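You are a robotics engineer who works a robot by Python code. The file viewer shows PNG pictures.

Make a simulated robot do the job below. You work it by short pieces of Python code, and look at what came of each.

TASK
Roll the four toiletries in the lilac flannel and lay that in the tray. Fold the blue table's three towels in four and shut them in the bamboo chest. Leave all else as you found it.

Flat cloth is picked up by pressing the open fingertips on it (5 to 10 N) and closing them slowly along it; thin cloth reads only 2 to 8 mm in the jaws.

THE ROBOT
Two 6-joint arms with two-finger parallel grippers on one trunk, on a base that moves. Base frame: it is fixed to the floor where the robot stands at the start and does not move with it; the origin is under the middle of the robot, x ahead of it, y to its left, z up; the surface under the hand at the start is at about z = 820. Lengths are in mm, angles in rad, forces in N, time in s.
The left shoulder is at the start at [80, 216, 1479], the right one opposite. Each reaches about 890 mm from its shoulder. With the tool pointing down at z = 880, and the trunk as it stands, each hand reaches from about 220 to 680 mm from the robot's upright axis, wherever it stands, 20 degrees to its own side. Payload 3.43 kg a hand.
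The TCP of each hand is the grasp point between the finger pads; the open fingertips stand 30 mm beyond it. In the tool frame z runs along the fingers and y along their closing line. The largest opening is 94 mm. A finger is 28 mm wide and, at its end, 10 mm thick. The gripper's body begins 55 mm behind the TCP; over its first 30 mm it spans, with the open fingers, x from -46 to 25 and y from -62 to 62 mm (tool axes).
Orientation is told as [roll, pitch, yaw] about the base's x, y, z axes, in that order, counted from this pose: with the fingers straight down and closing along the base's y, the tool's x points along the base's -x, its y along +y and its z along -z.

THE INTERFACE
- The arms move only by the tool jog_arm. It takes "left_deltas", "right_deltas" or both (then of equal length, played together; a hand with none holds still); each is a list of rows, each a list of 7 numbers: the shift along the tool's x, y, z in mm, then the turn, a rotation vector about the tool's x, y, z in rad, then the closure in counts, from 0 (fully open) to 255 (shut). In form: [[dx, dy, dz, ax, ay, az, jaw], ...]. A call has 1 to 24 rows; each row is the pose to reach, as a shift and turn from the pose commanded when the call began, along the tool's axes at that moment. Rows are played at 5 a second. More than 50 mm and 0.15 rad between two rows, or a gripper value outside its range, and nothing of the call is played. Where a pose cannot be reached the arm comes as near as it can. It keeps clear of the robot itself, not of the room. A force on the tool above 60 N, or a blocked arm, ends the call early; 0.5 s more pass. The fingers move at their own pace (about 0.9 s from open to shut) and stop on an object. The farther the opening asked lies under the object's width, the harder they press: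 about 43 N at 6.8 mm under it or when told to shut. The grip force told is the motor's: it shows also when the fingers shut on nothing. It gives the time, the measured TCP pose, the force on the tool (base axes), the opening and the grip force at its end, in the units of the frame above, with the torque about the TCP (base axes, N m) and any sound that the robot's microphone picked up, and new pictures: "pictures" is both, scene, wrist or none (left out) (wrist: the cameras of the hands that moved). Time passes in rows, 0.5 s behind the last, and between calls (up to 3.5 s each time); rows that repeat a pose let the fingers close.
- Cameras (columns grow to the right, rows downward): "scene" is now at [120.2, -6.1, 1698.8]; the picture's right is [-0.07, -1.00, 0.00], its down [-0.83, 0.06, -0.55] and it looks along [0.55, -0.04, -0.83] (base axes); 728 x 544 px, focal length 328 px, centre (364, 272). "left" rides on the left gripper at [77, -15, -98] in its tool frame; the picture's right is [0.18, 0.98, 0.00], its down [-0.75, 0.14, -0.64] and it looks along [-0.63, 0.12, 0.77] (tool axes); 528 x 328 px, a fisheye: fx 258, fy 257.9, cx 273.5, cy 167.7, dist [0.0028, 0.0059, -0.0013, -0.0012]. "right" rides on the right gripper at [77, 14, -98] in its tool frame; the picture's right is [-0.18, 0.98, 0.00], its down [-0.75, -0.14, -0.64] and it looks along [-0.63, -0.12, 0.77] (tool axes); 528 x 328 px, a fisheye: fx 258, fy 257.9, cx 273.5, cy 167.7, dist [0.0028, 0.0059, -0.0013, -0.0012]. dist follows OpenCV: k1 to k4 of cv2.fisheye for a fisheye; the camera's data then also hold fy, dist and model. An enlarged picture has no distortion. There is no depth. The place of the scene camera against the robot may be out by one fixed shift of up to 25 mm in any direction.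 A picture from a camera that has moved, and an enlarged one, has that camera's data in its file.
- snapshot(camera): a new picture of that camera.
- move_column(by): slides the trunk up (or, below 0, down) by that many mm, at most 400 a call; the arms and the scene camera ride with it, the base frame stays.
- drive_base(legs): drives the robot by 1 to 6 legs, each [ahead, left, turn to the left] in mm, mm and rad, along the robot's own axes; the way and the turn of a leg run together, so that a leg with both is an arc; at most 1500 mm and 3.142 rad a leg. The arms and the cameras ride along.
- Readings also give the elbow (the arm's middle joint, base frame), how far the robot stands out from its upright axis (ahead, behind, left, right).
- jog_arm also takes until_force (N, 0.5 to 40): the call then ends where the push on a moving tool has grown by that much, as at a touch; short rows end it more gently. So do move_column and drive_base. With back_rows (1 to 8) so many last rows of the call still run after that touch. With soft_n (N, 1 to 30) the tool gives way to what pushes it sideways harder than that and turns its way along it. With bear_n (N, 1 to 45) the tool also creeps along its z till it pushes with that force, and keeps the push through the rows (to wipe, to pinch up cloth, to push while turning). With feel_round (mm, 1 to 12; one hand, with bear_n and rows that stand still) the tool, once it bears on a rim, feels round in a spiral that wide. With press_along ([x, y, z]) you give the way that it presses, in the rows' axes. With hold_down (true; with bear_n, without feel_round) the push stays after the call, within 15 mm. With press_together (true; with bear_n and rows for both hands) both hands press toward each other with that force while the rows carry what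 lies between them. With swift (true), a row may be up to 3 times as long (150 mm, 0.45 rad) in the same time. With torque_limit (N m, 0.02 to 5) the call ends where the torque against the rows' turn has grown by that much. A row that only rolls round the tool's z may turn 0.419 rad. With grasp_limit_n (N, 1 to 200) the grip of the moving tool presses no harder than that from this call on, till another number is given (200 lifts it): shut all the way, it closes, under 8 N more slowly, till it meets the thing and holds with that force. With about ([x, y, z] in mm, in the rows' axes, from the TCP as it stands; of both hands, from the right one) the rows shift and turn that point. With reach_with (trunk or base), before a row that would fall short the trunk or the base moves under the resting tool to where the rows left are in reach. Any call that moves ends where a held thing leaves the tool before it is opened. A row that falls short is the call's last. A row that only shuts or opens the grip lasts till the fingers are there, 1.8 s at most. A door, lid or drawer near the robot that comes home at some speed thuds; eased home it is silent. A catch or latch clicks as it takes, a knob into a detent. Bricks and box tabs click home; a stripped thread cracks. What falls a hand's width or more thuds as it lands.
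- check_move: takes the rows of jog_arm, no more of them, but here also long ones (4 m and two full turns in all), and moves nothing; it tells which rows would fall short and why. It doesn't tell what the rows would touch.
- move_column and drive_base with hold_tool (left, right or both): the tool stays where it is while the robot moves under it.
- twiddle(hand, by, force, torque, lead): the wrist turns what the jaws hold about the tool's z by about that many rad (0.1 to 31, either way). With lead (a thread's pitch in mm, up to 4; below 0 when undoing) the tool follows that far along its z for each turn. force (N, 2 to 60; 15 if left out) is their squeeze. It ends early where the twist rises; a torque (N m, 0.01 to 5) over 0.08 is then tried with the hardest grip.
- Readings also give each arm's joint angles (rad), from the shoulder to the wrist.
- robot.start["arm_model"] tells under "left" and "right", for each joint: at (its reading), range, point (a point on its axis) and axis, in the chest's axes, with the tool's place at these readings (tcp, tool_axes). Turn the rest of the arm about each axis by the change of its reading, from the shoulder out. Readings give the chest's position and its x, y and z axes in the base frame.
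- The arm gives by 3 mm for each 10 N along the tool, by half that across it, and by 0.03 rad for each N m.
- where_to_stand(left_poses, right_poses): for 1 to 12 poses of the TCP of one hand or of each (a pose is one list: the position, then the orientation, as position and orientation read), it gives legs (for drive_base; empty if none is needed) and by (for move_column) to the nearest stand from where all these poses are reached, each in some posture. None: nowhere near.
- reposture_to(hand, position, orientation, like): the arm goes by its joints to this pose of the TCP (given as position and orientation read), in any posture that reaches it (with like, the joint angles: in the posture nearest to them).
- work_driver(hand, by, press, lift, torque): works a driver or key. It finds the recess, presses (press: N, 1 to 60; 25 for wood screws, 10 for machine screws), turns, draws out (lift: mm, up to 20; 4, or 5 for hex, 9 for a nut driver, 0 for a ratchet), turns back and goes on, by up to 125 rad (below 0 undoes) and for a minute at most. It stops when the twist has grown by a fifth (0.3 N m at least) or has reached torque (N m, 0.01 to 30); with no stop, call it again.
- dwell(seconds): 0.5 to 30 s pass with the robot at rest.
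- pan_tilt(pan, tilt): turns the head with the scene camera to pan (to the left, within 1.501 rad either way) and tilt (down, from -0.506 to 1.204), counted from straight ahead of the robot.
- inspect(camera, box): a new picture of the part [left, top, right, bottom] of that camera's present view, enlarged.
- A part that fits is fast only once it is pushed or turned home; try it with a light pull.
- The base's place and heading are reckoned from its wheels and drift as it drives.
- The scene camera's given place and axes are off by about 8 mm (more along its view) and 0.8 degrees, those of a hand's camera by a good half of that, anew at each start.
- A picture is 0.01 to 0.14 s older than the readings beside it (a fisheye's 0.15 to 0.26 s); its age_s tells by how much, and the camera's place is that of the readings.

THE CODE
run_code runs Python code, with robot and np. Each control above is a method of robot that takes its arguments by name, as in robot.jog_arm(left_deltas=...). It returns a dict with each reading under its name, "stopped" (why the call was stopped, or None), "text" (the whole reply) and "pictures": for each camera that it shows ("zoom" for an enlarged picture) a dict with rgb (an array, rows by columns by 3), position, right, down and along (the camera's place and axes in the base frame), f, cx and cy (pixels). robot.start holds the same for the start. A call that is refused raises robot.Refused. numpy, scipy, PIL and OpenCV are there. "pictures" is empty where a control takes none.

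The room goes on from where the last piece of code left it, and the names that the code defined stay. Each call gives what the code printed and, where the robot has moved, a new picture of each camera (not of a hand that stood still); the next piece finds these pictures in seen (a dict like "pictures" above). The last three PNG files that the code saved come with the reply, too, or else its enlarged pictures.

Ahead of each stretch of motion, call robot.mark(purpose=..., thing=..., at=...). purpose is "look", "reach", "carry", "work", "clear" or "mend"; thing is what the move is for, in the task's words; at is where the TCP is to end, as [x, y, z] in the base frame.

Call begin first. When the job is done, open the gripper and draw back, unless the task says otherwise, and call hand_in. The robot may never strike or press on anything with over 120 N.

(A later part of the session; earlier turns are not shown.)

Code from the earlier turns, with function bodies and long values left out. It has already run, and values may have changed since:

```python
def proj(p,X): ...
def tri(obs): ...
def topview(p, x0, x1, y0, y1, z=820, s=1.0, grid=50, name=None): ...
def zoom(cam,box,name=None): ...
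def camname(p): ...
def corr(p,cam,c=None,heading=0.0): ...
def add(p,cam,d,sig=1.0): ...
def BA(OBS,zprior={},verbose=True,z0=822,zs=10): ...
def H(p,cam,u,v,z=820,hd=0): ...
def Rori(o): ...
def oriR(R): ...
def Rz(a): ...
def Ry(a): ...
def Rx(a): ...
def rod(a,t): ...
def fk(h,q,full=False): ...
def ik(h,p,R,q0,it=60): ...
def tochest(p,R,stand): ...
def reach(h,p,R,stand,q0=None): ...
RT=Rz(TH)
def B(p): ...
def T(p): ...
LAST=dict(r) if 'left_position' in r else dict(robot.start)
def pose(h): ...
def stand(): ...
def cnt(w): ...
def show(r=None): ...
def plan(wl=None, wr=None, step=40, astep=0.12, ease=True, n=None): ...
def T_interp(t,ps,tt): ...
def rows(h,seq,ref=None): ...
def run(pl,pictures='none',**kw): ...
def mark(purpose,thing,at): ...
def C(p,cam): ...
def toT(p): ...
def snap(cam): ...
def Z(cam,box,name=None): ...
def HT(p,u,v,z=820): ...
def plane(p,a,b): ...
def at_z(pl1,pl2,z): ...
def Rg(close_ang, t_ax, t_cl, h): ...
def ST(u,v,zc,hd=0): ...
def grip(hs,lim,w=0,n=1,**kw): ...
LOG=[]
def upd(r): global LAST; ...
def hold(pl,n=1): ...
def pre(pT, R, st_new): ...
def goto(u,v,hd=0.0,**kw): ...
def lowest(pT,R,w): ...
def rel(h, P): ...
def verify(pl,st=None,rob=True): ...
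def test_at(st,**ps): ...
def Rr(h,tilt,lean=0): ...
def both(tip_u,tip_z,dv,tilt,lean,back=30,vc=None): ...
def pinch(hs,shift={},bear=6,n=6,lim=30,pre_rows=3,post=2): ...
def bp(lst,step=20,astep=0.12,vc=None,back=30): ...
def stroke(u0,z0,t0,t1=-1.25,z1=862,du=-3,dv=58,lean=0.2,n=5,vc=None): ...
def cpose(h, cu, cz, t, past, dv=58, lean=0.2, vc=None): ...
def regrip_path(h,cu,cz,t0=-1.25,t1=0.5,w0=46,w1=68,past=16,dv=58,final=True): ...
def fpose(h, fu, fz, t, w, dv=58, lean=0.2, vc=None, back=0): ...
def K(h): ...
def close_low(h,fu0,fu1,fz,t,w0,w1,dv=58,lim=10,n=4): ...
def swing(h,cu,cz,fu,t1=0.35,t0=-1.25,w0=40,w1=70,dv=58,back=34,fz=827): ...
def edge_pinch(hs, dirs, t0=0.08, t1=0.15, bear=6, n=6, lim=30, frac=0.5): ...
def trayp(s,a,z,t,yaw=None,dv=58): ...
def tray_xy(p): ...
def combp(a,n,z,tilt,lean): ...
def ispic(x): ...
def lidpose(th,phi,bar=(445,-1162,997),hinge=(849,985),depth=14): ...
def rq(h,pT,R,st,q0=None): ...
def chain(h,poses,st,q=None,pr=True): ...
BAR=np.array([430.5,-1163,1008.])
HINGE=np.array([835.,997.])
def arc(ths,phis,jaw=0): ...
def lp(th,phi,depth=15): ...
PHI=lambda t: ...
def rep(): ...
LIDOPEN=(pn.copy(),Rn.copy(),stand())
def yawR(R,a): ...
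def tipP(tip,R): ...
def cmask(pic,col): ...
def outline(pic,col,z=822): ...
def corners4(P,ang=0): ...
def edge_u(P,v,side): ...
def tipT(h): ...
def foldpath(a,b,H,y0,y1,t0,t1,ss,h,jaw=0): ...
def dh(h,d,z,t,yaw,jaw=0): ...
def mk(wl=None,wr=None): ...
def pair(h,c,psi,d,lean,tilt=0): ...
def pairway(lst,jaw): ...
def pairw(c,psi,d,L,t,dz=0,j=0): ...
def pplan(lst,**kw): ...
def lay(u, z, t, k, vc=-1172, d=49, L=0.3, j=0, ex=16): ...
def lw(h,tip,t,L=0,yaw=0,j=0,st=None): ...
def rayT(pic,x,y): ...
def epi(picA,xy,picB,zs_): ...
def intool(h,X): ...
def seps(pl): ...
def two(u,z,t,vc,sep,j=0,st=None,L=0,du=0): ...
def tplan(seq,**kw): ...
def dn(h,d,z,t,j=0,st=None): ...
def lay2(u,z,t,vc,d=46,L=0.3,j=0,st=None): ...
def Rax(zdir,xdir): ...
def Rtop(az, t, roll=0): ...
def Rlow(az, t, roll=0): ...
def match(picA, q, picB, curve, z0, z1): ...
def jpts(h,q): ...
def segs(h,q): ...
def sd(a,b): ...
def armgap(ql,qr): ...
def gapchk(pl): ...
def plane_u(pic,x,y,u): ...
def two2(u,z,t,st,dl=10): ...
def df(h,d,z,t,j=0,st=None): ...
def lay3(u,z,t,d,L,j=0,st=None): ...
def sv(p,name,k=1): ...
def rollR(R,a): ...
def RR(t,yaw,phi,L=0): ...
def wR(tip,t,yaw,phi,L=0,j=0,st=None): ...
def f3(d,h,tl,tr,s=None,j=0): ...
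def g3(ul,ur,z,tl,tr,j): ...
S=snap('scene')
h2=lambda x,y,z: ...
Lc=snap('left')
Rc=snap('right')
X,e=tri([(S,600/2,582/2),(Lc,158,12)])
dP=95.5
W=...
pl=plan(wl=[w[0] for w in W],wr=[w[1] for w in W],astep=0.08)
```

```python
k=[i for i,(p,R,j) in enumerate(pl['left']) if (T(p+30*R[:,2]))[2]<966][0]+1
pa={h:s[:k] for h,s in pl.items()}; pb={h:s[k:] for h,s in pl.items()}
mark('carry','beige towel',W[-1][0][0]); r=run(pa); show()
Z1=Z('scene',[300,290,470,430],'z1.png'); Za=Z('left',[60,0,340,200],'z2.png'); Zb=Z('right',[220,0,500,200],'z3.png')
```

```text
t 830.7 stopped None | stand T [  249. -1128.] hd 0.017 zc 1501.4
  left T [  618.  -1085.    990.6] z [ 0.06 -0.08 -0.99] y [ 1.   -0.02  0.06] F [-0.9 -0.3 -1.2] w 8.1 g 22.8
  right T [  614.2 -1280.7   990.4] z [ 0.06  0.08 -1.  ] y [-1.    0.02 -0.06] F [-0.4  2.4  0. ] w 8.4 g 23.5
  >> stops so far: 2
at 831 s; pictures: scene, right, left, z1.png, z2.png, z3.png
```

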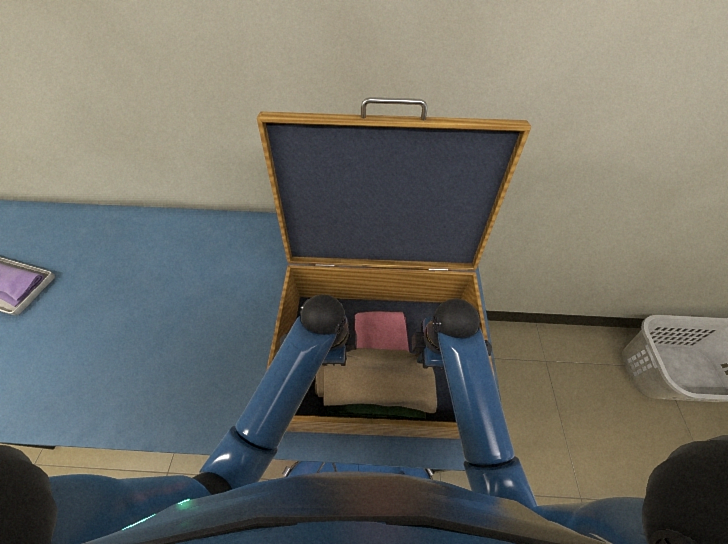

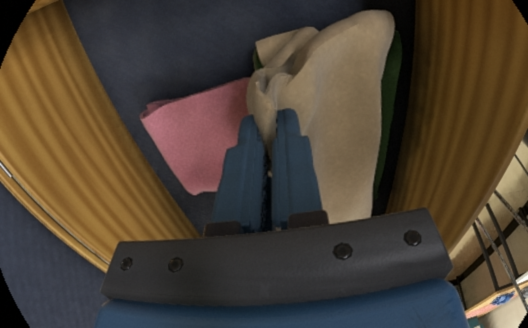

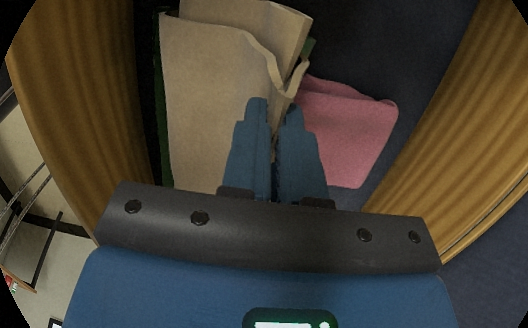

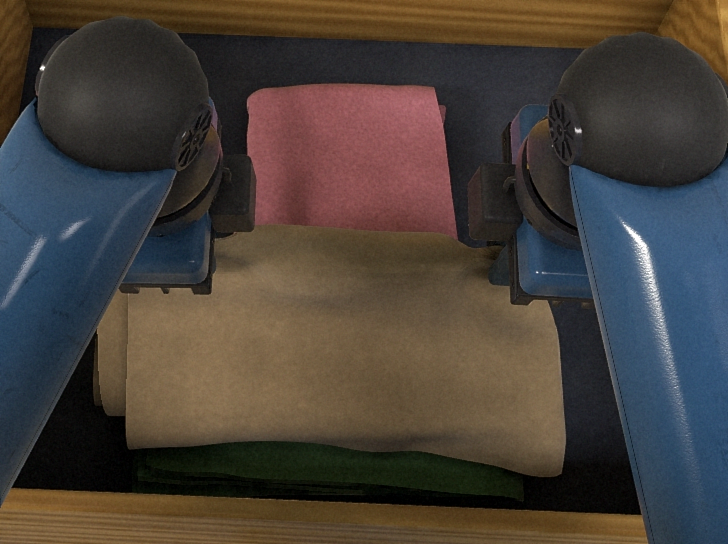

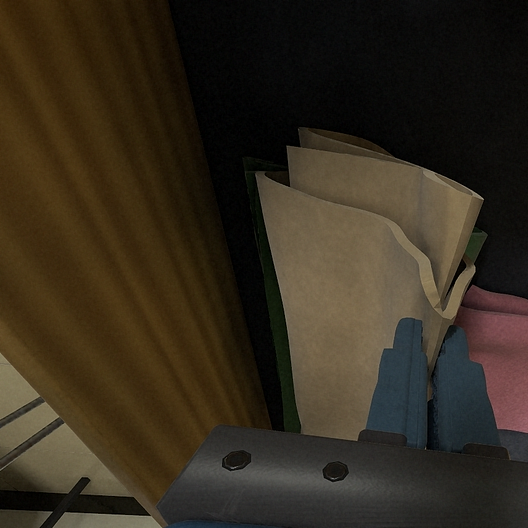

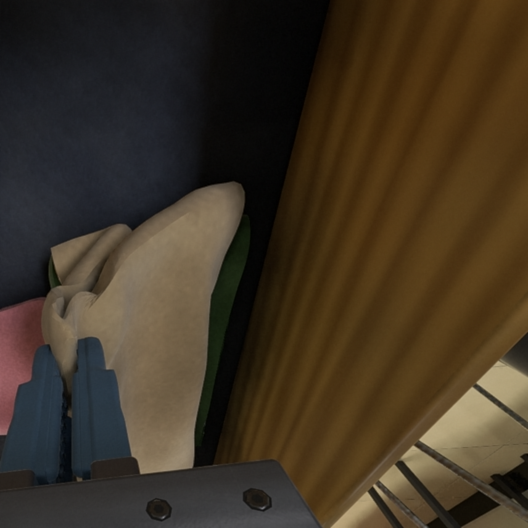

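```python
print(HT(Zb,50,248,855),HT(Zb,240,185,855),HT(Za,300,128,845),HT(Za,256,172,860))
W=[lay3(612,1000,-0.1,dP,0.08,0,20),lay3(612,1058,-0.2,dP,0.08,0,20)]
pl=plan(wl=[w[0] for w in W],wr=[w[1] for w in W],astep=0.08); ok=verify(pl)
if ok:
    mark('mend','beige towel',np.array(W[-1][0][0])+[-80,0,0]); r=run(pl)
    r=upd(robot.drive_base(legs=[[-80.,0.,0.]])); show()
    Za=Z('left',[60,0,340,200],'z2.png'); Zb=Z('right',[220,0,500,200],'z3.png')
```

```text
[  632.5 -1302.3   855. ] [  511.  -1313.8   855. ] [  540.8 -1027.5   845. ] [  518.3 -1049.    860. ]
left 6 rows; margin 0.04 maxjump 0.07 bad [] q [-0.57 -0.09  0.    2.26 -0.03 -1.96 -1.06]
right 6 rows; margin 0.05 maxjump 0.07 bad [] q [-0.2  -0.23  0.    2.39  0.03 -1.95 -1.32]
t 834.7 stopped None | stand T [  166. -1135.] hd 0.008 zc 1501.4
  left T [  523.1 -1084.6  1089. ] z [ 0.2  -0.08 -0.98] y [ 0.98 -0.02  0.2 ] F [-2.  -0.  -1.6] w 8.1 g 23.3
  right T [  518.6 -1280.8  1089.1] z [ 0.2   0.08 -0.98] y [-0.98  0.02 -0.2 ] F [0.7 1.9 0.3] w 8.4 g 23.8
  >> stops so far: 2
at 835 s; pictures: scene, right, left, z2.png, z3.png
```

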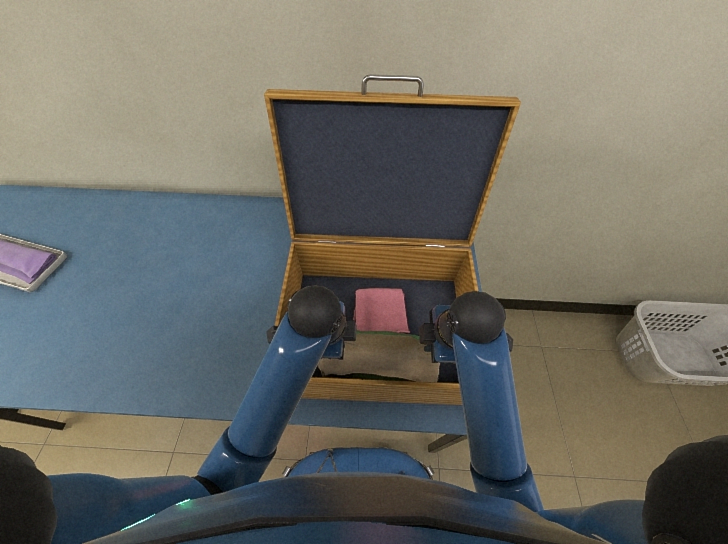

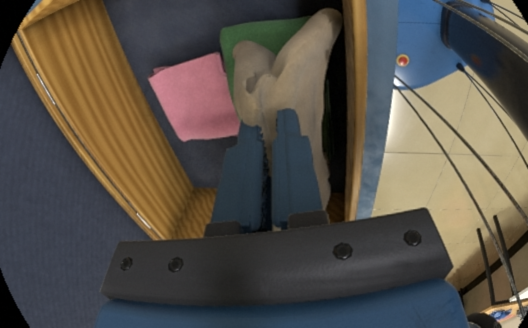

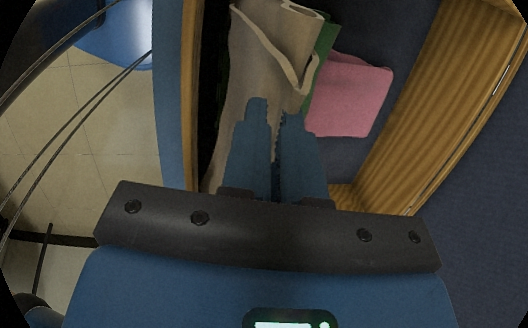

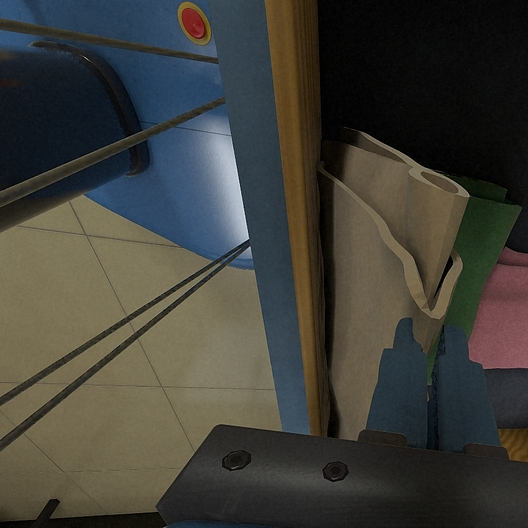

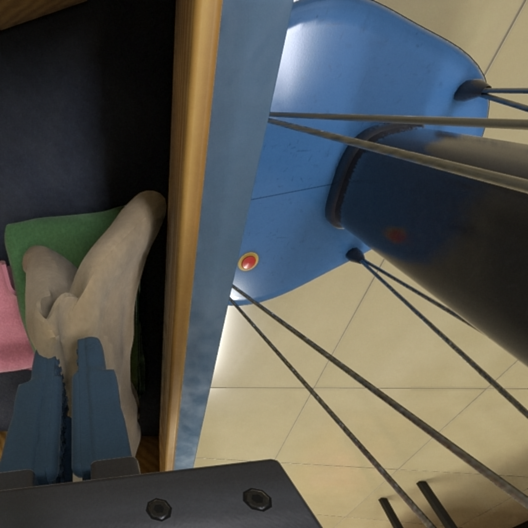

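```python
Zb=Z('right',[215,0,355,140],'z3.png'); Rc=snap('right'); S=snap('scene')
tr=tipT('right'); print(tr)
for z in (880,895,910): 
    a=HT(Rc,238,42,z); b=HT(Rc,335,12,z); print(z,a,round(np.linalg.norm((a-tr)[[0,2]])),b,round(np.linalg.norm((b-tr)[[0,2]])))
print('green',HT(Rc,221,29,848),HT(Rc,300,17,848))
st=stand(); ql=np.array(LAST['left_joint angles']); qr=np.array(LAST['right_joint angles'])
for u,z in ((505,1035),(510,1012),(560,1012),(610,1012),(660,985),(700,930),(725,880)):
    best=None
    for t in np.arange(-0.4,0.5,0.03):
        a,b=lay3(u,z,t,dP,0.08); o1,q1,m1=reach('left',B(a[0]),a[1],st,ql); o2,q2,m2=reach('right',B(b[0]),b[1],st,qr)
        if o1 and o2 and min(m1,m2)>0.03: best=(round(t,2),round(q1[3],2))
    print(u,z,best)
```

```text
[  524.62867805 -1278.47370957  1059.81603736]
880 [  606.8 -1284.3   880. ] 198 [  489.3 -1305.4   880. ] 183
895 [  600.9 -1288.4   895. ] 182 [  489.4 -1308.4   895. ] 169
910 [  595.  -1292.6   910. ] 166 [  489.5 -1311.4   910. ] 154
green [  637.7 -1298.7   848. ] [  532.3 -1296.6   848. ]
505 1035 (np.float64(-0.13), np.float64(2.23))
510 1012 (np.float64(-0.04), np.float64(2.12))
560 1012 (np.float64(-0.07), np.float64(2.01))
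610 1012 (np.float64(-0.04), np.float64(1.85))
660 985 (np.float64(0.11), np.float64(1.48))
700 930 (np.float64(0.41), np.float64(0.45))
725 880 (np.float64(0.2), np.float64(0.4))
at 839 s; pictures: z3.png
```

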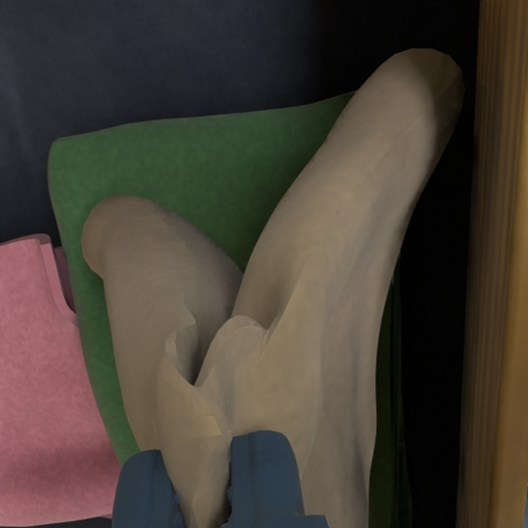

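```python
W=[lay3(508,1030,-0.14,dP,0.08,0,14),lay3(510,1007,-0.07,dP,0.08,0,12),lay3(535,1008,-0.08,dP,0.08,0,16),lay3(590,1011,-0.08,dP,0.08,0,20),lay3(642,1003,-0.02,dP,0.08,0,18)]
pl=plan(wl=[w[0] for w in W],wr=[w[1] for w in W],astep=0.08); ok=verify(pl)
if ok:
    mark('carry','beige towel',W[-1][0][0]); r=run(pl); show()
    Z1=Z('scene',[300,270,470,410],'z1.png'); Za=Z('left',[100,0,340,200],'z2.png'); Zb=Z('right',[220,0,420,200],'z3.png')
```

```text
left 13 rows; margin 0.05 maxjump 0.08 bad [] q [-0.37  0.23  0.    1.71  0.07 -1.89 -1.21]
right 13 rows; margin 0.06 maxjump 0.07 bad [] q [-0.12  0.15  0.    1.82  0.08 -1.94 -1.39]
t 844.9 stopped None | stand T [  166. -1134.] hd 0.008 zc 1501.4
  left T [  647.7 -1084.3  1030.4] z [ 0.02 -0.08 -1.  ] y [ 1.   -0.02  0.02] F [-0.5  0.2 -0.7] w 8.1 g 22.3
  right T [  643.9 -1279.6  1030.4] z [ 0.02  0.08 -1.  ] y [-1.    0.02 -0.02] F [ 1.   0.6 -0.1] w 8.4 g 23.2
  >> stops so far: 2
at 845 s; pictures: scene, right, left, z1.png, z2.png, z3.png
```

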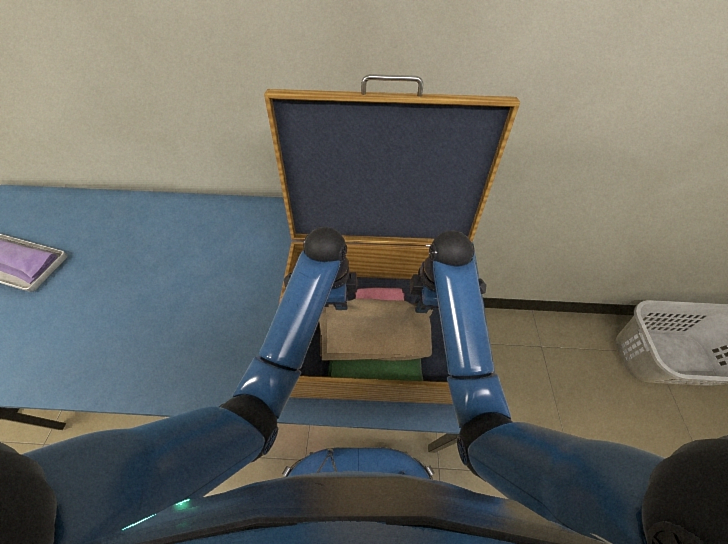

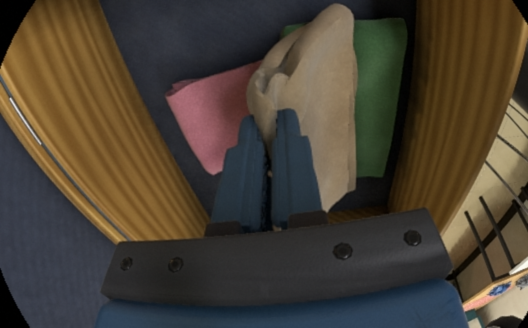

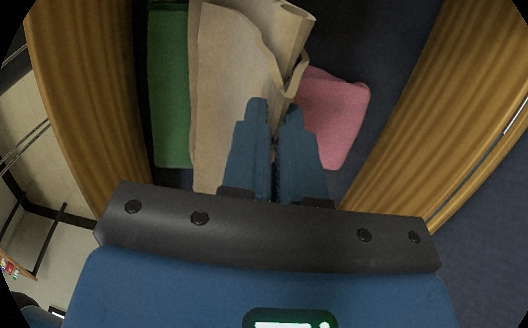

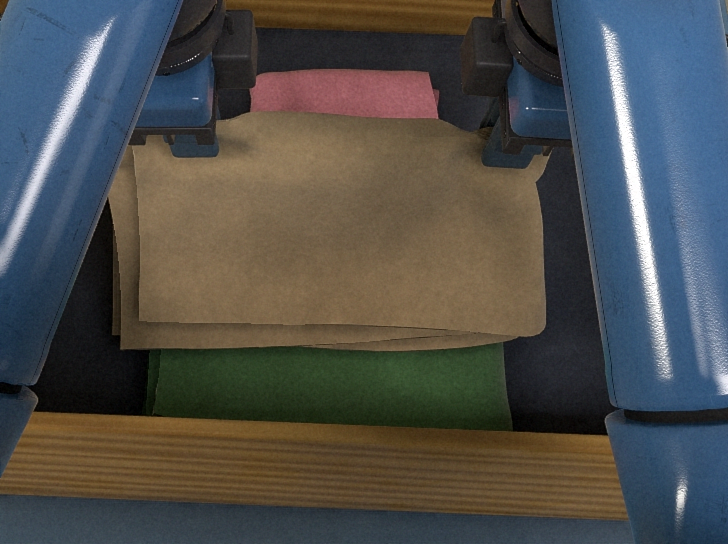

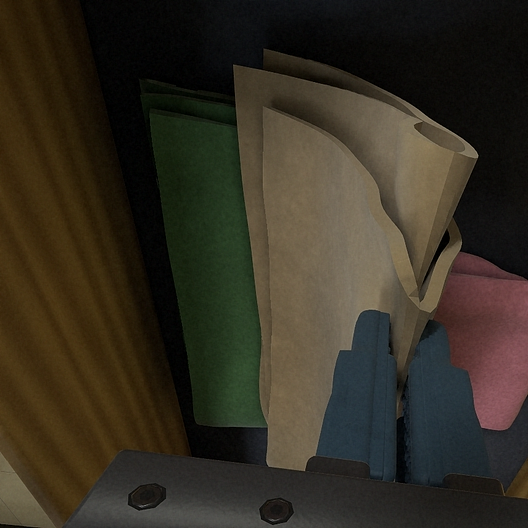

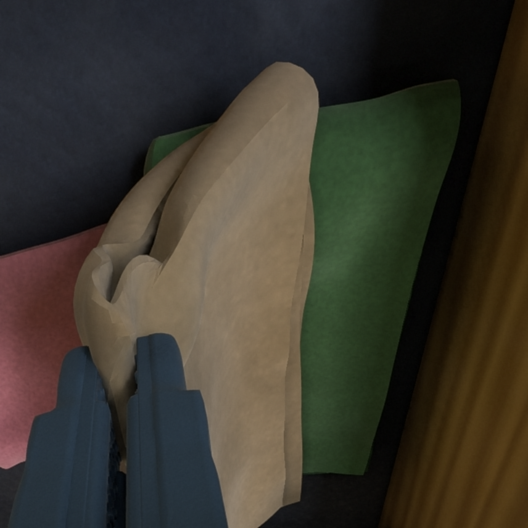

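```python
print(HT(Z1,121,349,850),HT(Z1,140,321,862),HT(Z1,400,350,850),HT(Z1,540,335,865))
W=[lay3(676,965,0.04,dP,0.08,0,16),lay3(708,920,0.09,dP,0.08,0,16),lay3(733,880,0.12,dP,0.08,0,12)]
pl=plan(wl=[w[0] for w in W],wr=[w[1] for w in W],astep=0.08); ok=verify(pl)
if ok:
    mark('carry','beige towel',W[-1][0][0]); r=run(pl); show()
    Z1=Z('scene',[300,260,470,400],'z1.png'); Za=Z('left',[60,0,340,200],'z2.png'); Zb=Z('right',[220,0,500,200],'z3.png')
```

```text
[  559.6 -1033.9   850. ] [  575.5 -1046.7   862. ] [  563.2 -1225.3   850. ] [  570.7 -1319.5   865. ]
left 12 rows; margin 0.14 maxjump 0.11 bad [] q [-0.29  0.63  0.    0.68  0.11 -1.41 -1.32]
right 12 rows; margin 0.09 maxjump 0.09 bad [] q [-0.09  0.5   0.    0.91  0.09 -1.52 -1.46]
t 848.3 stopped None | stand T [  166. -1134.] hd 0.008 zc 1501.4
  left T [  737.9 -1083.9   909. ] z [-0.13 -0.07 -0.99] y [ 0.99 -0.02 -0.13] F [-2.3 -2.4 -0.1] w 8.1 g 22.5
  right T [  734.6 -1280.2   910. ] z [-0.12  0.08 -0.99] y [-0.99  0.02  0.12] F [-0.4  2.9  1.1] w 8.4 g 23.4
  >> stops so far: 2
at 848 s; pictures: scene, right, left, z1.png, z2.png, z3.png
```

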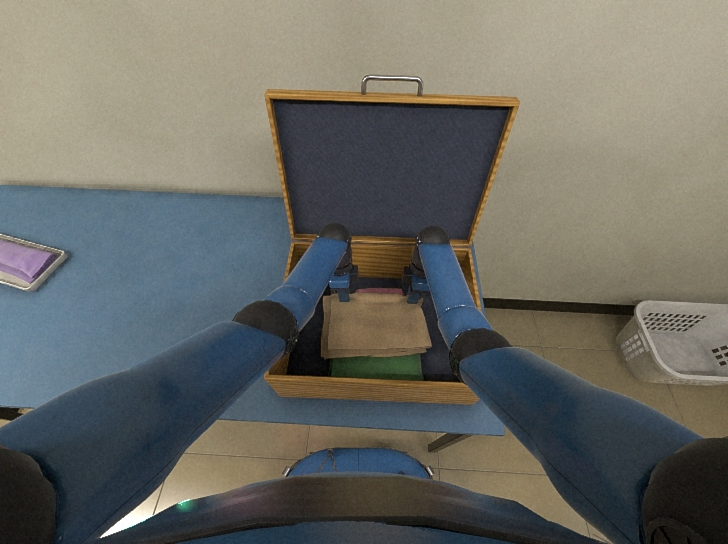

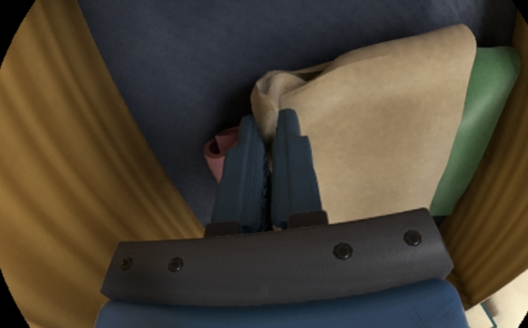

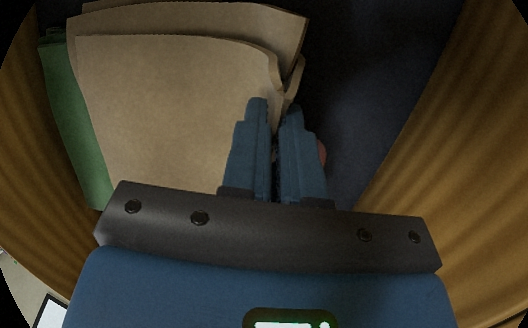

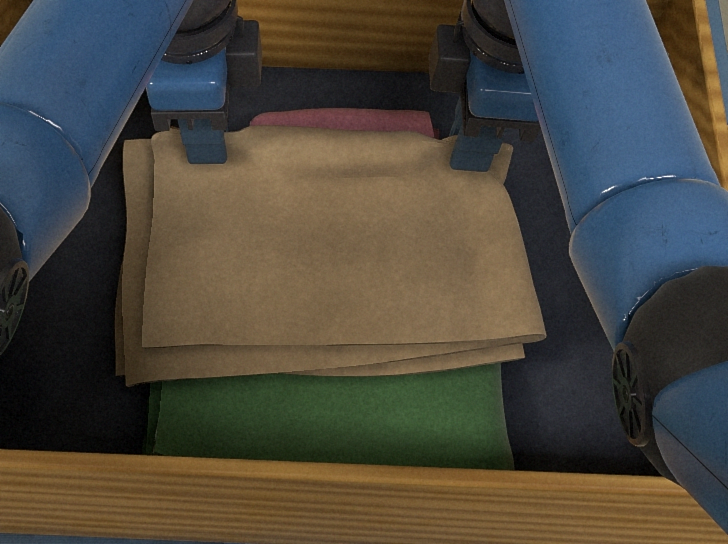

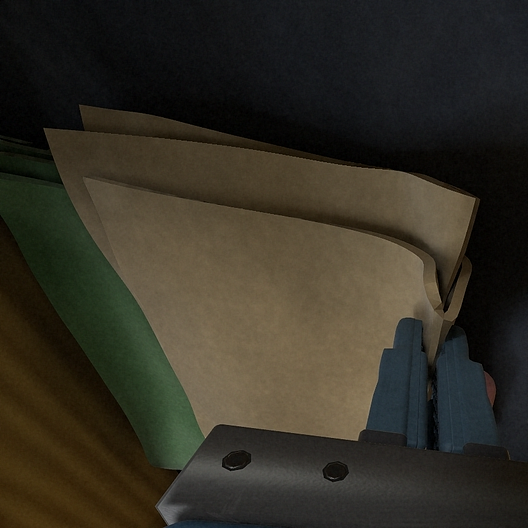

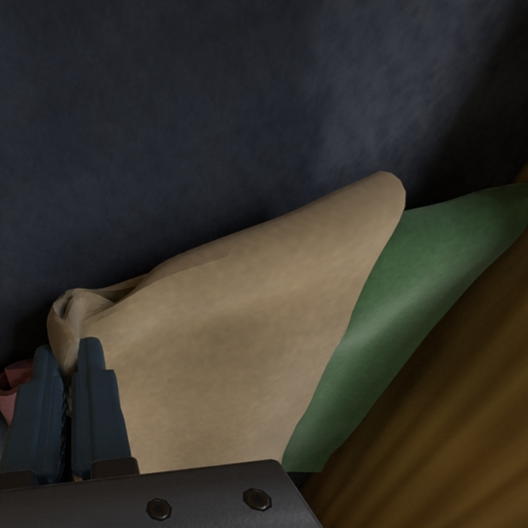

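```python
W=[lay3(734,878,0.12,dP,0.08,20),lay3(734,878,0.12,dP,0.08,34),lay3(735,880,0.12,dP,0.08,36),lay3(741,892,0.08,dP,0.08,38),lay3(747,910,0.02,dP,0.08,40),lay3(749,935,-0.06,dP,0.08,40),lay3(748,965,-0.16,dP,0.08,40),lay3(745,995,-0.27,dP,0.08,40),lay3(742,1015,-0.35,dP,0.08,40)]
pl=mk([w[0] for w in W],[w[1] for w in W]); ok=verify(pl)
if ok:
    mark('clear','beige towel',W[-1][0][0]); r=run(pl); show()
    Z1=Z('scene',[300,260,470,400],'z1.png'); Za=Z('left',[100,0,380,200],'z2.png'); Zb=Z('right',[180,0,460,200],'z3.png')
```

```text
left 9 rows; margin 0.44 maxjump 0.21 bad [] q [-0.35  0.27  0.    1.64 -0.03 -1.56 -1.27]
right 9 rows; margin 0.4 maxjump 0.19 bad [] q [-0.12  0.19  0.    1.75  0.03 -1.59 -1.43]
t 851.5 stopped None | stand T [  166. -1134.] hd 0.008 zc 1501.4
  left T [  733.5 -1084.4  1043.2] z [ 0.34 -0.09 -0.94] y [ 0.94 -0.02  0.34] F [-0.9  0.3 -0.8] w 40.0 g 0.0
  right T [  729.4 -1280.3  1043.4] z [ 0.35  0.07 -0.94] y [-0.94  0.02 -0.34] F [0.5 0.1 0.6] w 40.3 g 0.0
  >> stops so far: 2
at 852 s; pictures: scene, right, left, z1.png, z2.png, z3.png
```

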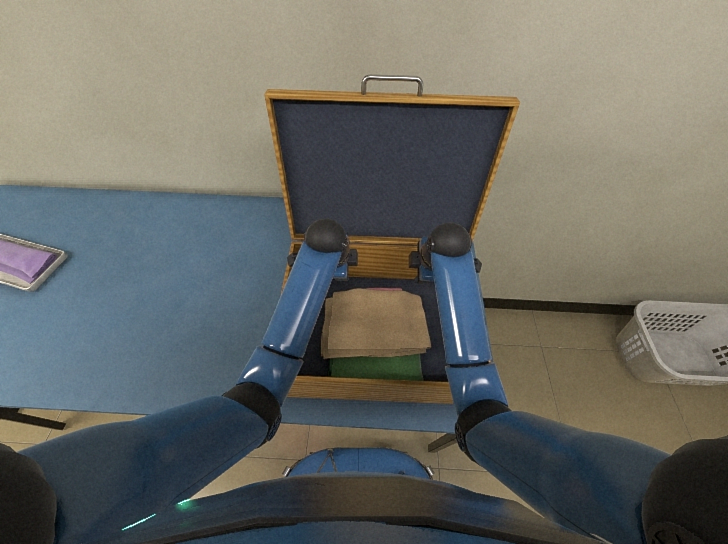

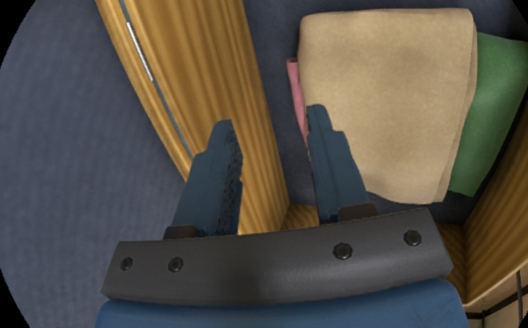

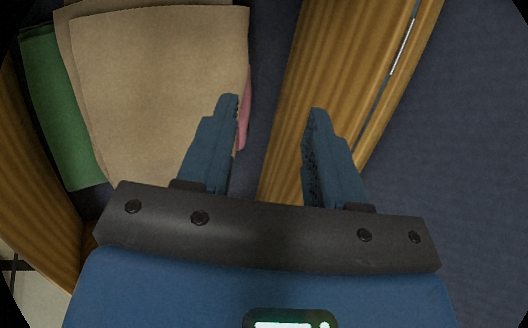

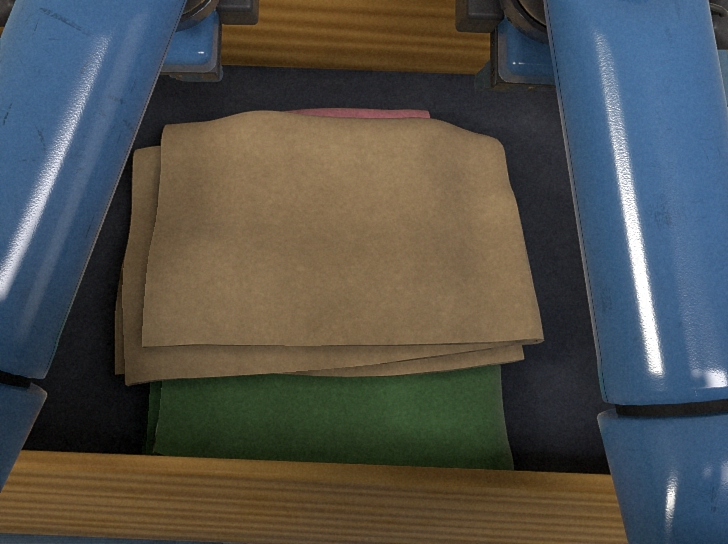

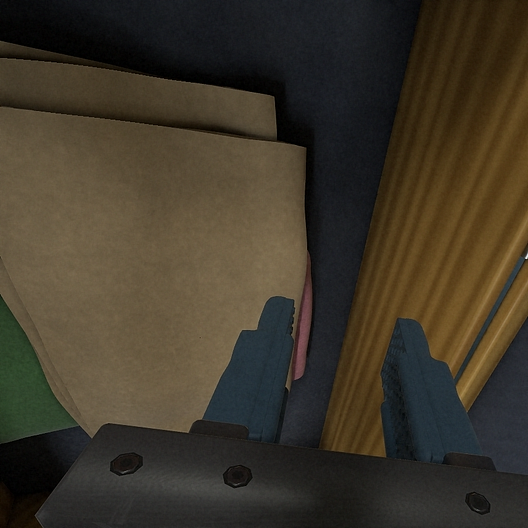

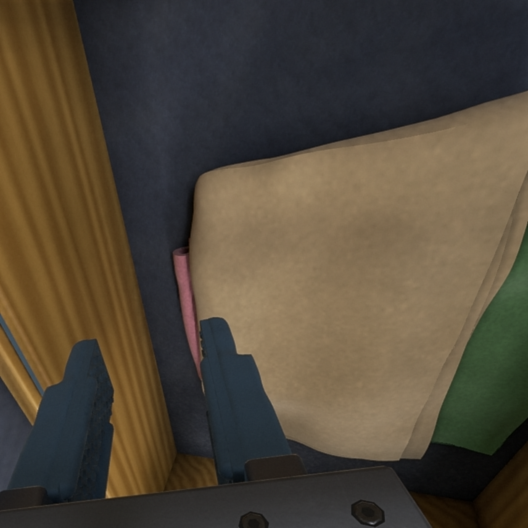

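```python
print(BAR,HINGE,LIDOPEN)
idx=[i for i,r in enumerate(LOG) if abs(T([*r['robot x, y, heading'][:2],0])[0]-7)<25 and T([*r['robot x, y, heading'][:2],0])[1]<-900]
for r in LOG[idx[0]-2:idx[-1]+3]:
    s='%6.1f '%r['t']+str(np.round(T([*r['robot x, y, heading'][:2],0])[:2]))+' zc%d '%r['chest position'][2]
    for h in ('left','right'):
        R_=RT.T@Rori(r[h+'_orientation']); s+=' | '+str(np.round(T(r[h+'_position'])))+str(np.round(R_[:,2],2))+(str(np.round(R_[:,0],2)) if h=='right' else '')+' w%.0f'%r[h+'_width']
    s+=str(np.round(r['right_joint angles'],2))+str(np.round(T(r['right_contact_force']),1))
    print(s)
```

```text
[  430.5 -1163.   1008. ] [835. 997.] (array([  911.80428825, -1169.39827259,  1401.2       ]), array([[ 0.08011671, -0.49112352,  0.86739783],
       [-0.99677295, -0.03510861,  0.07218776],
       [-0.00499998, -0.87038214, -0.49235143]]), (95.2, -963.4, 0.074, 1499.6))
 342.0 [ 271. -107.] zc1454  | [861. 198. 929.][ 0.06 -0.21 -0.98] w30 | [ 741. -200.  905.][ 0.19  0.1  -0.98][ 0.02 -1.   -0.1 ] w59[-0.28  0.02  0.    1.71  0.04 -1.52 -1.29][1.1 1.3 0.9]
 344.7 [ 271. -107.] zc1454  | [751. 148. 981.][ 0.15 -0.   -0.99] w71 | [ 631. -294. 1065.][ 0.88  0.   -0.48][ 0. -1. -0.] w42[-0.27 -0.74  0.    2.43 -0.38 -0.67 -1.13][-1.3  1.  -0.2]
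 350.7 [   7. -967.] zc1454  | [ 493. -724.  981.][ 0.15 -0.   -0.99] w71 | [  363. -1164.  1065.][ 0.88 -0.02 -0.48][-0.02 -1.   -0.  ] w42[-0.27 -0.74  0.    2.43 -0.38 -0.67 -1.13][-2.3  0.7  0.6]
 352.4 [   7. -967.] zc1454  | [ 493. -723.  981.][ 0.15 -0.01 -0.99] w71 | [  364. -1162.  1065.][ 0.88 -0.02 -0.48][-0.02 -1.   -0.  ] w42[-0.27 -0.74  0.    2.43 -0.38 -0.67 -1.13][-1.5  0.9 -1.8]
 354.0 [   7. -967.] zc1454  | [ 493. -723.  981.][ 0.15 -0.   -0.99] w71 | [  416. -1163.  1014.][ 0.92  0.   -0.39][ 0. -1. -0.] w30[-0.17 -0.6   0.    2.16 -0.33 -0.42 -1.21][-2.5  0.3 -1.5]
 355.3 [   7. -967.] zc1454  | [ 493. -723.  981.][ 0.15 -0.   -0.99] w71 | [  416. -1163.  1013.][ 0.92  0.   -0.39][ 0. -1. -0.] w10[-0.17 -0.6   0.    2.15 -0.34 -0.41 -1.2 ][-3.1  0.3 -0.7]
 356.7 [   7. -967.] zc1454  | [ 493. -723.  981.][ 0.15 -0.   -0.99] w71 | [  445. -1163.  1152.][ 0.91 -0.   -0.4 ][-0. -1. -0.] w10[-0.14 -0.44  0.    2.52 -0.15 -0.94 -1.43][-1.7  0.9 -4.4]
 358.1 [   7. -967.] zc1499  | [ 493. -723. 1025.][ 0.15 -0.   -0.99] w71 | [  445. -1163.  1152.][ 0.91 -0.   -0.41][-0. -1. -0.] w10[-0.14 -0.49  0.    2.41 -0.17 -0.78 -1.4 ][-2.3  1.4 -3.3]
 360.3 [   7. -967.] zc1499  | [ 494. -724. 1026.][ 0.15 -0.   -0.99] w71 | [  613. -1166.  1352.][ 0.85 -0.01 -0.52][-0.01 -1.   -0.  ] w10[-0.08  0.44  0.    2.27 -0.06 -1.69 -1.54][-2.  -6.  -4.1]
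 362.0 [   7. -967.] zc1499  | [ 494. -724. 1025.][ 0.15 -0.   -0.99] w71 | [  813. -1169.  1412.][ 0.82 -0.02 -0.58][-0.03 -1.    0.  ] w10[-0.06  0.96  0.    1.44 -0.06 -1.45 -1.53][-1.8 -5.3 -1.5]
 367.1 [   7. -967.] zc1499  | [ 492. -723. 1027.][ 0.15 -0.   -0.99] w71 | [  912. -1169.  1401.][ 0.87 -0.01 -0.49][-0.01 -1.   -0.  ] w10[-0.04  1.18  0.    0.85 -0.04 -0.97 -1.53][-8.9 -4.2 -4.2]
 369.3 [   7. -967.] zc1499  | [ 493. -723. 1026.][ 0.15 -0.   -0.99] w71 | [  875. -1167.  1423.][ 0.88 -0.   -0.48][-0. -1.  0.] w18[-0.05  1.07  0.    1.15 -0.03 -1.16 -1.55][ 0.4  1.3 -1.8]
 372.9 [   7. -967.] zc1499  | [ 493. -723. 1026.][ 0.15 -0.   -0.99] w71 | [  340. -1138.  1062.][ 0.39 -0.   -0.92][-0. -1.  0.] w25[-0.28 -0.45  0.    2.43 -0.1  -1.6  -1.33][-0.7 -0.7  1.6]
 375.5 [ 195. -623.] zc1499  | [ 675. -375. 1027.][ 0.15  0.   -0.99] w71 | [ 527. -792. 1062.][ 0.39  0.   -0.92][ 0.01 -1.   -0.  ] w25[-0.28 -0.45  0.    2.43 -0.1  -1.6  -1.33][-0.5  1.9  1.9]
 379.5 [ 195. -622.] zc1499  | [ 599. -610.  856.][-0. -0. -1.] w70 | [ 528. -789. 1062.][ 0.39  0.   -0.92][ 0.01 -1.   -0.  ] w25[-0.28 -0.45  0.    2.43 -0.1  -1.6  -1.33][-0.6 -0.1  0.6]
at 852 s; pictures: none, as the robot has not moved
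```

```python
S=snap('scene'); Zs=Z('scene',[250,60,530,260],'z1.png')
Rl_=Rr('left',-0.35,0.05); Rr_=Rr('right',-0.95,0)
wl=[(np.array([715,-1050,1085.]),Rl_,40),(np.array([650,-900,1090.]),Rl_,40)]
wr=[(np.array([728,-1300,1130.]),Rr('right',-0.65,0.04),32),(np.array([735,-1335,1290.]),Rr_,22)]
pl=plan(wl=wl,wr=wr,step=36,astep=0.11); ok=verify(pl); gapchk(pl)
if ok:
    mark('reach','chest lid',[850,-1185,1437]); r=run(pl)
    r=goto(12,-985); show(); S=snap('scene'); Rc=snap('right'); Z1=Z('scene',[340,20,520,155],'z2.png')
```

```text
left 9 rows; margin 0.21 maxjump 0.11 bad [] q [ 0.07  0.03  0.    2.11  0.08 -1.8  -1.63]
right 9 rows; margin 0.22 maxjump 0.11 bad [] q [-0.03  0.24  0.    2.35 -0.03 -1.64 -1.55]
arm gap (1, [(228, 'hand', 'hand'), (244, 'fore', 'hand'), (245, 'fore', 'fore')]) end (431, 'upper', 'upper')
t 856.3 stopped None | stand T [  16. -985.] hd 0.009 zc 1501.4
  left T [ 496.4 -755.5 1090.4] z [ 0.34 -0.05 -0.94] y [ 0.94 -0.01  0.35] F [-0.7  1.5 -3.3] w 40.0 g 0.0
  right T [  579.8 -1192.1  1290. ] z [ 0.81 -0.   -0.58] y [-0.58  0.01 -0.81] F [-1.7  0.6  1. ] w 23.2 g 0.0
  >> stops so far: 2
at 856 s; pictures: scene, right, left, z1.png, z2.png
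```

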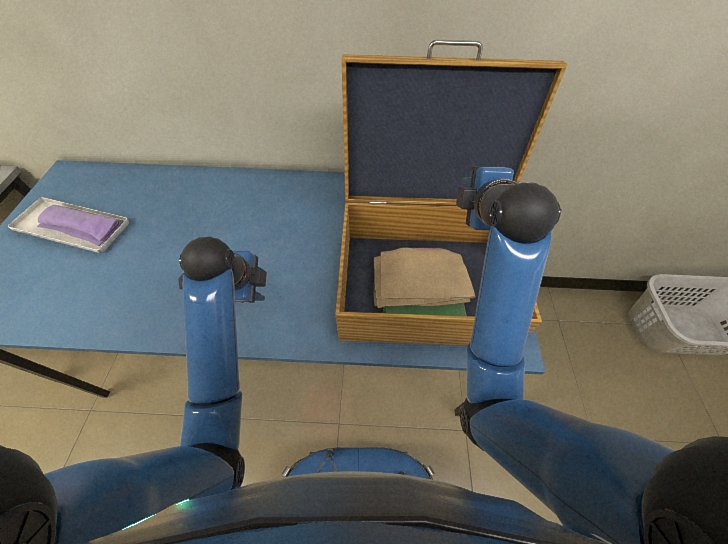

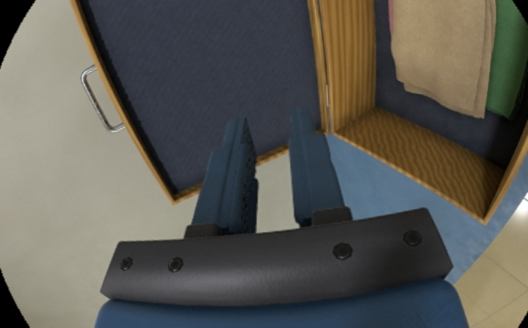

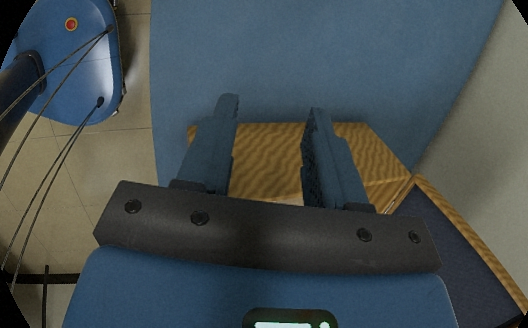

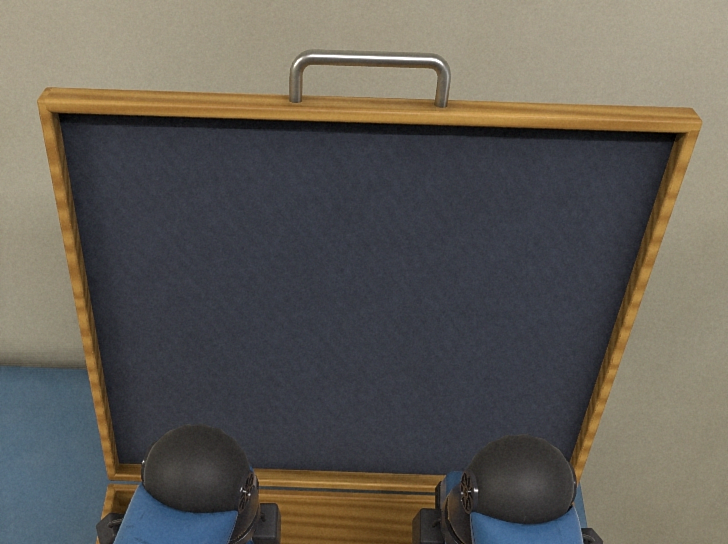

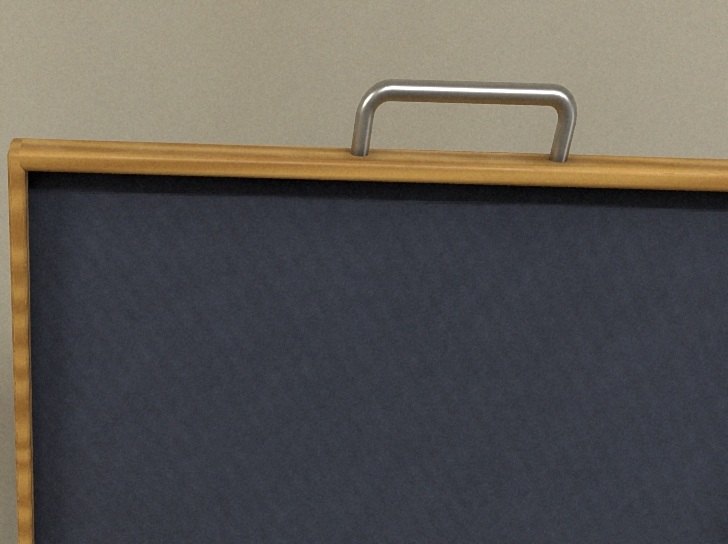

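```python
Z2=Z('right',[60,50,160,150],'z2.png'); Z3=Z('scene',[325,180,555,360],'z3.png')
print(HT(Z1,375,92,1394),HT(Z1,560,97,1394))
```

```text
[  917.8 -1133.9  1394. ] [  916.1 -1231.3  1394. ]
at 856 s; pictures: z2.png, z3.png
```

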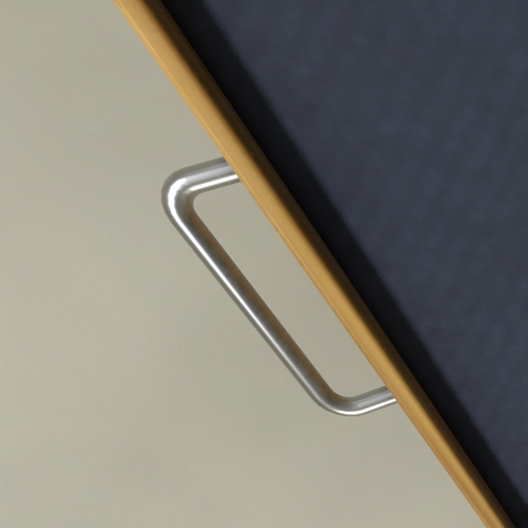

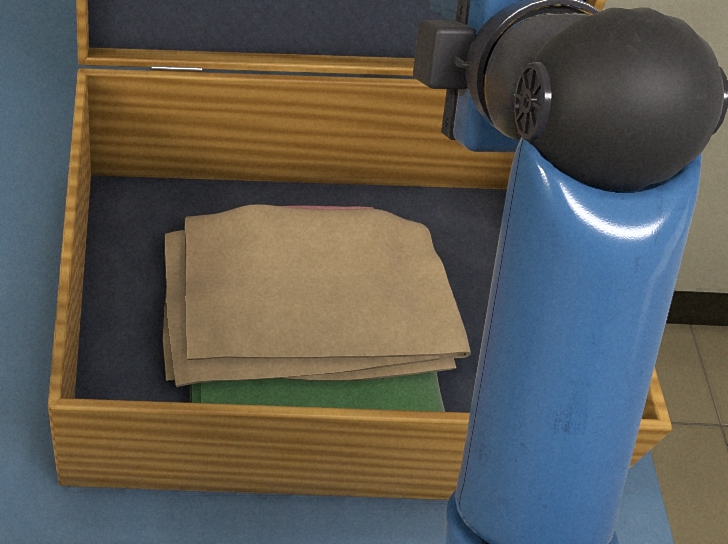

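```python
A,e1=tri([(Z1,367,90),(Z2,338,413)]); Bb,e2=tri([(Z1,568,96),(Z2,166,189)]); print(np.round(A,1),e1,np.round(Bb,1),e2)
print('hinge pin',HT(Z3,177,69,997),'rim NL',HT(Z3,50,407,997),'rim NR',HT(Z3,670,428,997),'rim FL',HT(Z3,79,71,997))
X,e=tri([(Z3,177,69),(Rc,327,95)]); print('hinge',np.round(X,1),e)
print('old open bar',np.round(LIDOPEN[0]+15*(RT.T@LIDOPEN[1])[:,2],1), [np.round(lp(t_,0.5,0)[0],1) for t_ in (1.74,1.76,1.78)])
idx=[i for i,r in enumerate(LOG) if 366<r['t']<368]; print(LOG[idx[0]]['text'][-700:])
```

```text
[  928.9 -1132.6  1391.6] [array([ 2.7, -2.4]), array([3.7, 1.2])] [  926.7 -1240.5  1391.6] [array([ 4.5, -2.6]), array([7.3, 3.8])]
hinge pin [  841.4 -1036.    997. ] rim NL [ 468.9 -931.   997. ] rim NR [  459.3 -1420.1   997. ] rim FL [ 836.4 -938.5  997. ]
hinge [  854.4 -1036.8   987.5] [array([ 0.3, -2.5]), array([ 1.2, -0. ])]
old open bar [  924.9 -1169.5  1393.8] [array([  914. , -1173.9,  1393.9]), array([  921.9, -1174.1,  1392.2]), array([  929.8, -1174.3,  1390.4])]
.2]
right_torque: [0.44, -0.47, -0.08]
right_width: 9.6
right_grip_force: 27.0
right_joint angles: [-0.045, 1.178, 0.0, 0.848, -0.035, -0.972, -1.529]
right_elbow: [539.0, -1131.0, 1395.0]
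right joints allow a turn about the tool's z of: [4.538, -1.396]
trunk travel left (down, up): [-831.0, 9.0]
robot x, y, heading: [94.7, -962.3, 0.074]
stands out: [940.0, 380.0, 370.0, 360.0]
chest position: [95.2, -963.4, 1499.6]
chest axes: [[0.9974, 0.0717, 0.0013], [-0.0717, 0.9974, 0.0007], [-0.0012, -0.0008, 1.0]]
head pan, tilt: [0.0, 1.0]
stopped in row 8 (right hand): the force on the tool changed by as much as was asked; the commanded pose now lies on the row's line, as far along as the tool got
at 856 s; pictures: none, as the robot has not moved
```

```python
BAR=np.array([437.5,-1175.5,1008.]); HINGE=np.array([842.,997.])
pg,Rg=lp(1.757,0.48); zg=RT.T@Rg[:,2]; print(pg,pg+15*zg)
wr=[(np.array([740,-1188,1400.]),Rr('right',-1.05,0),21),(pg-38*zg,Rg,20,22)]
pl=plan(wr=wr,step=36); ok=verify(pl)
if ok:
    mark('reach','chest lid',pg); r=run(pl); show()
    Rc=snap('right'); Z2=Z('right',[190,10,350,170],'z2.png'); Z1=Z('scene',[410,10,510,85],'z1.png')
```

```text
[  914.38982807 -1186.44257622  1399.39812718] [  927.69153225 -1186.73526093  1392.47143954]
right 13 rows; margin 0.26 maxjump 0.11 bad [] q [-0.02  1.03  0.    1.19 -0.05 -1.13 -1.53]
t 859.3 stopped None | stand T [  16. -986.] hd 0.009 zc 1501.4
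  left T [ 497.6 -756.8 1090.1] z [ 0.34 -0.05 -0.94] y [ 0.94 -0.01  0.34] F [-1.7  2.4 -2.4] w 40.0 g 0.1
  right T [  881.5 -1187.4  1415.6] z [ 0.89 -0.02 -0.46] y [-0.46  0.01 -0.89] F [-2.7  2.2  0.5] w 20.5 g 0.1
  >> stops so far: 2
at 859 s; pictures: scene, right, z2.png, z1.png
```

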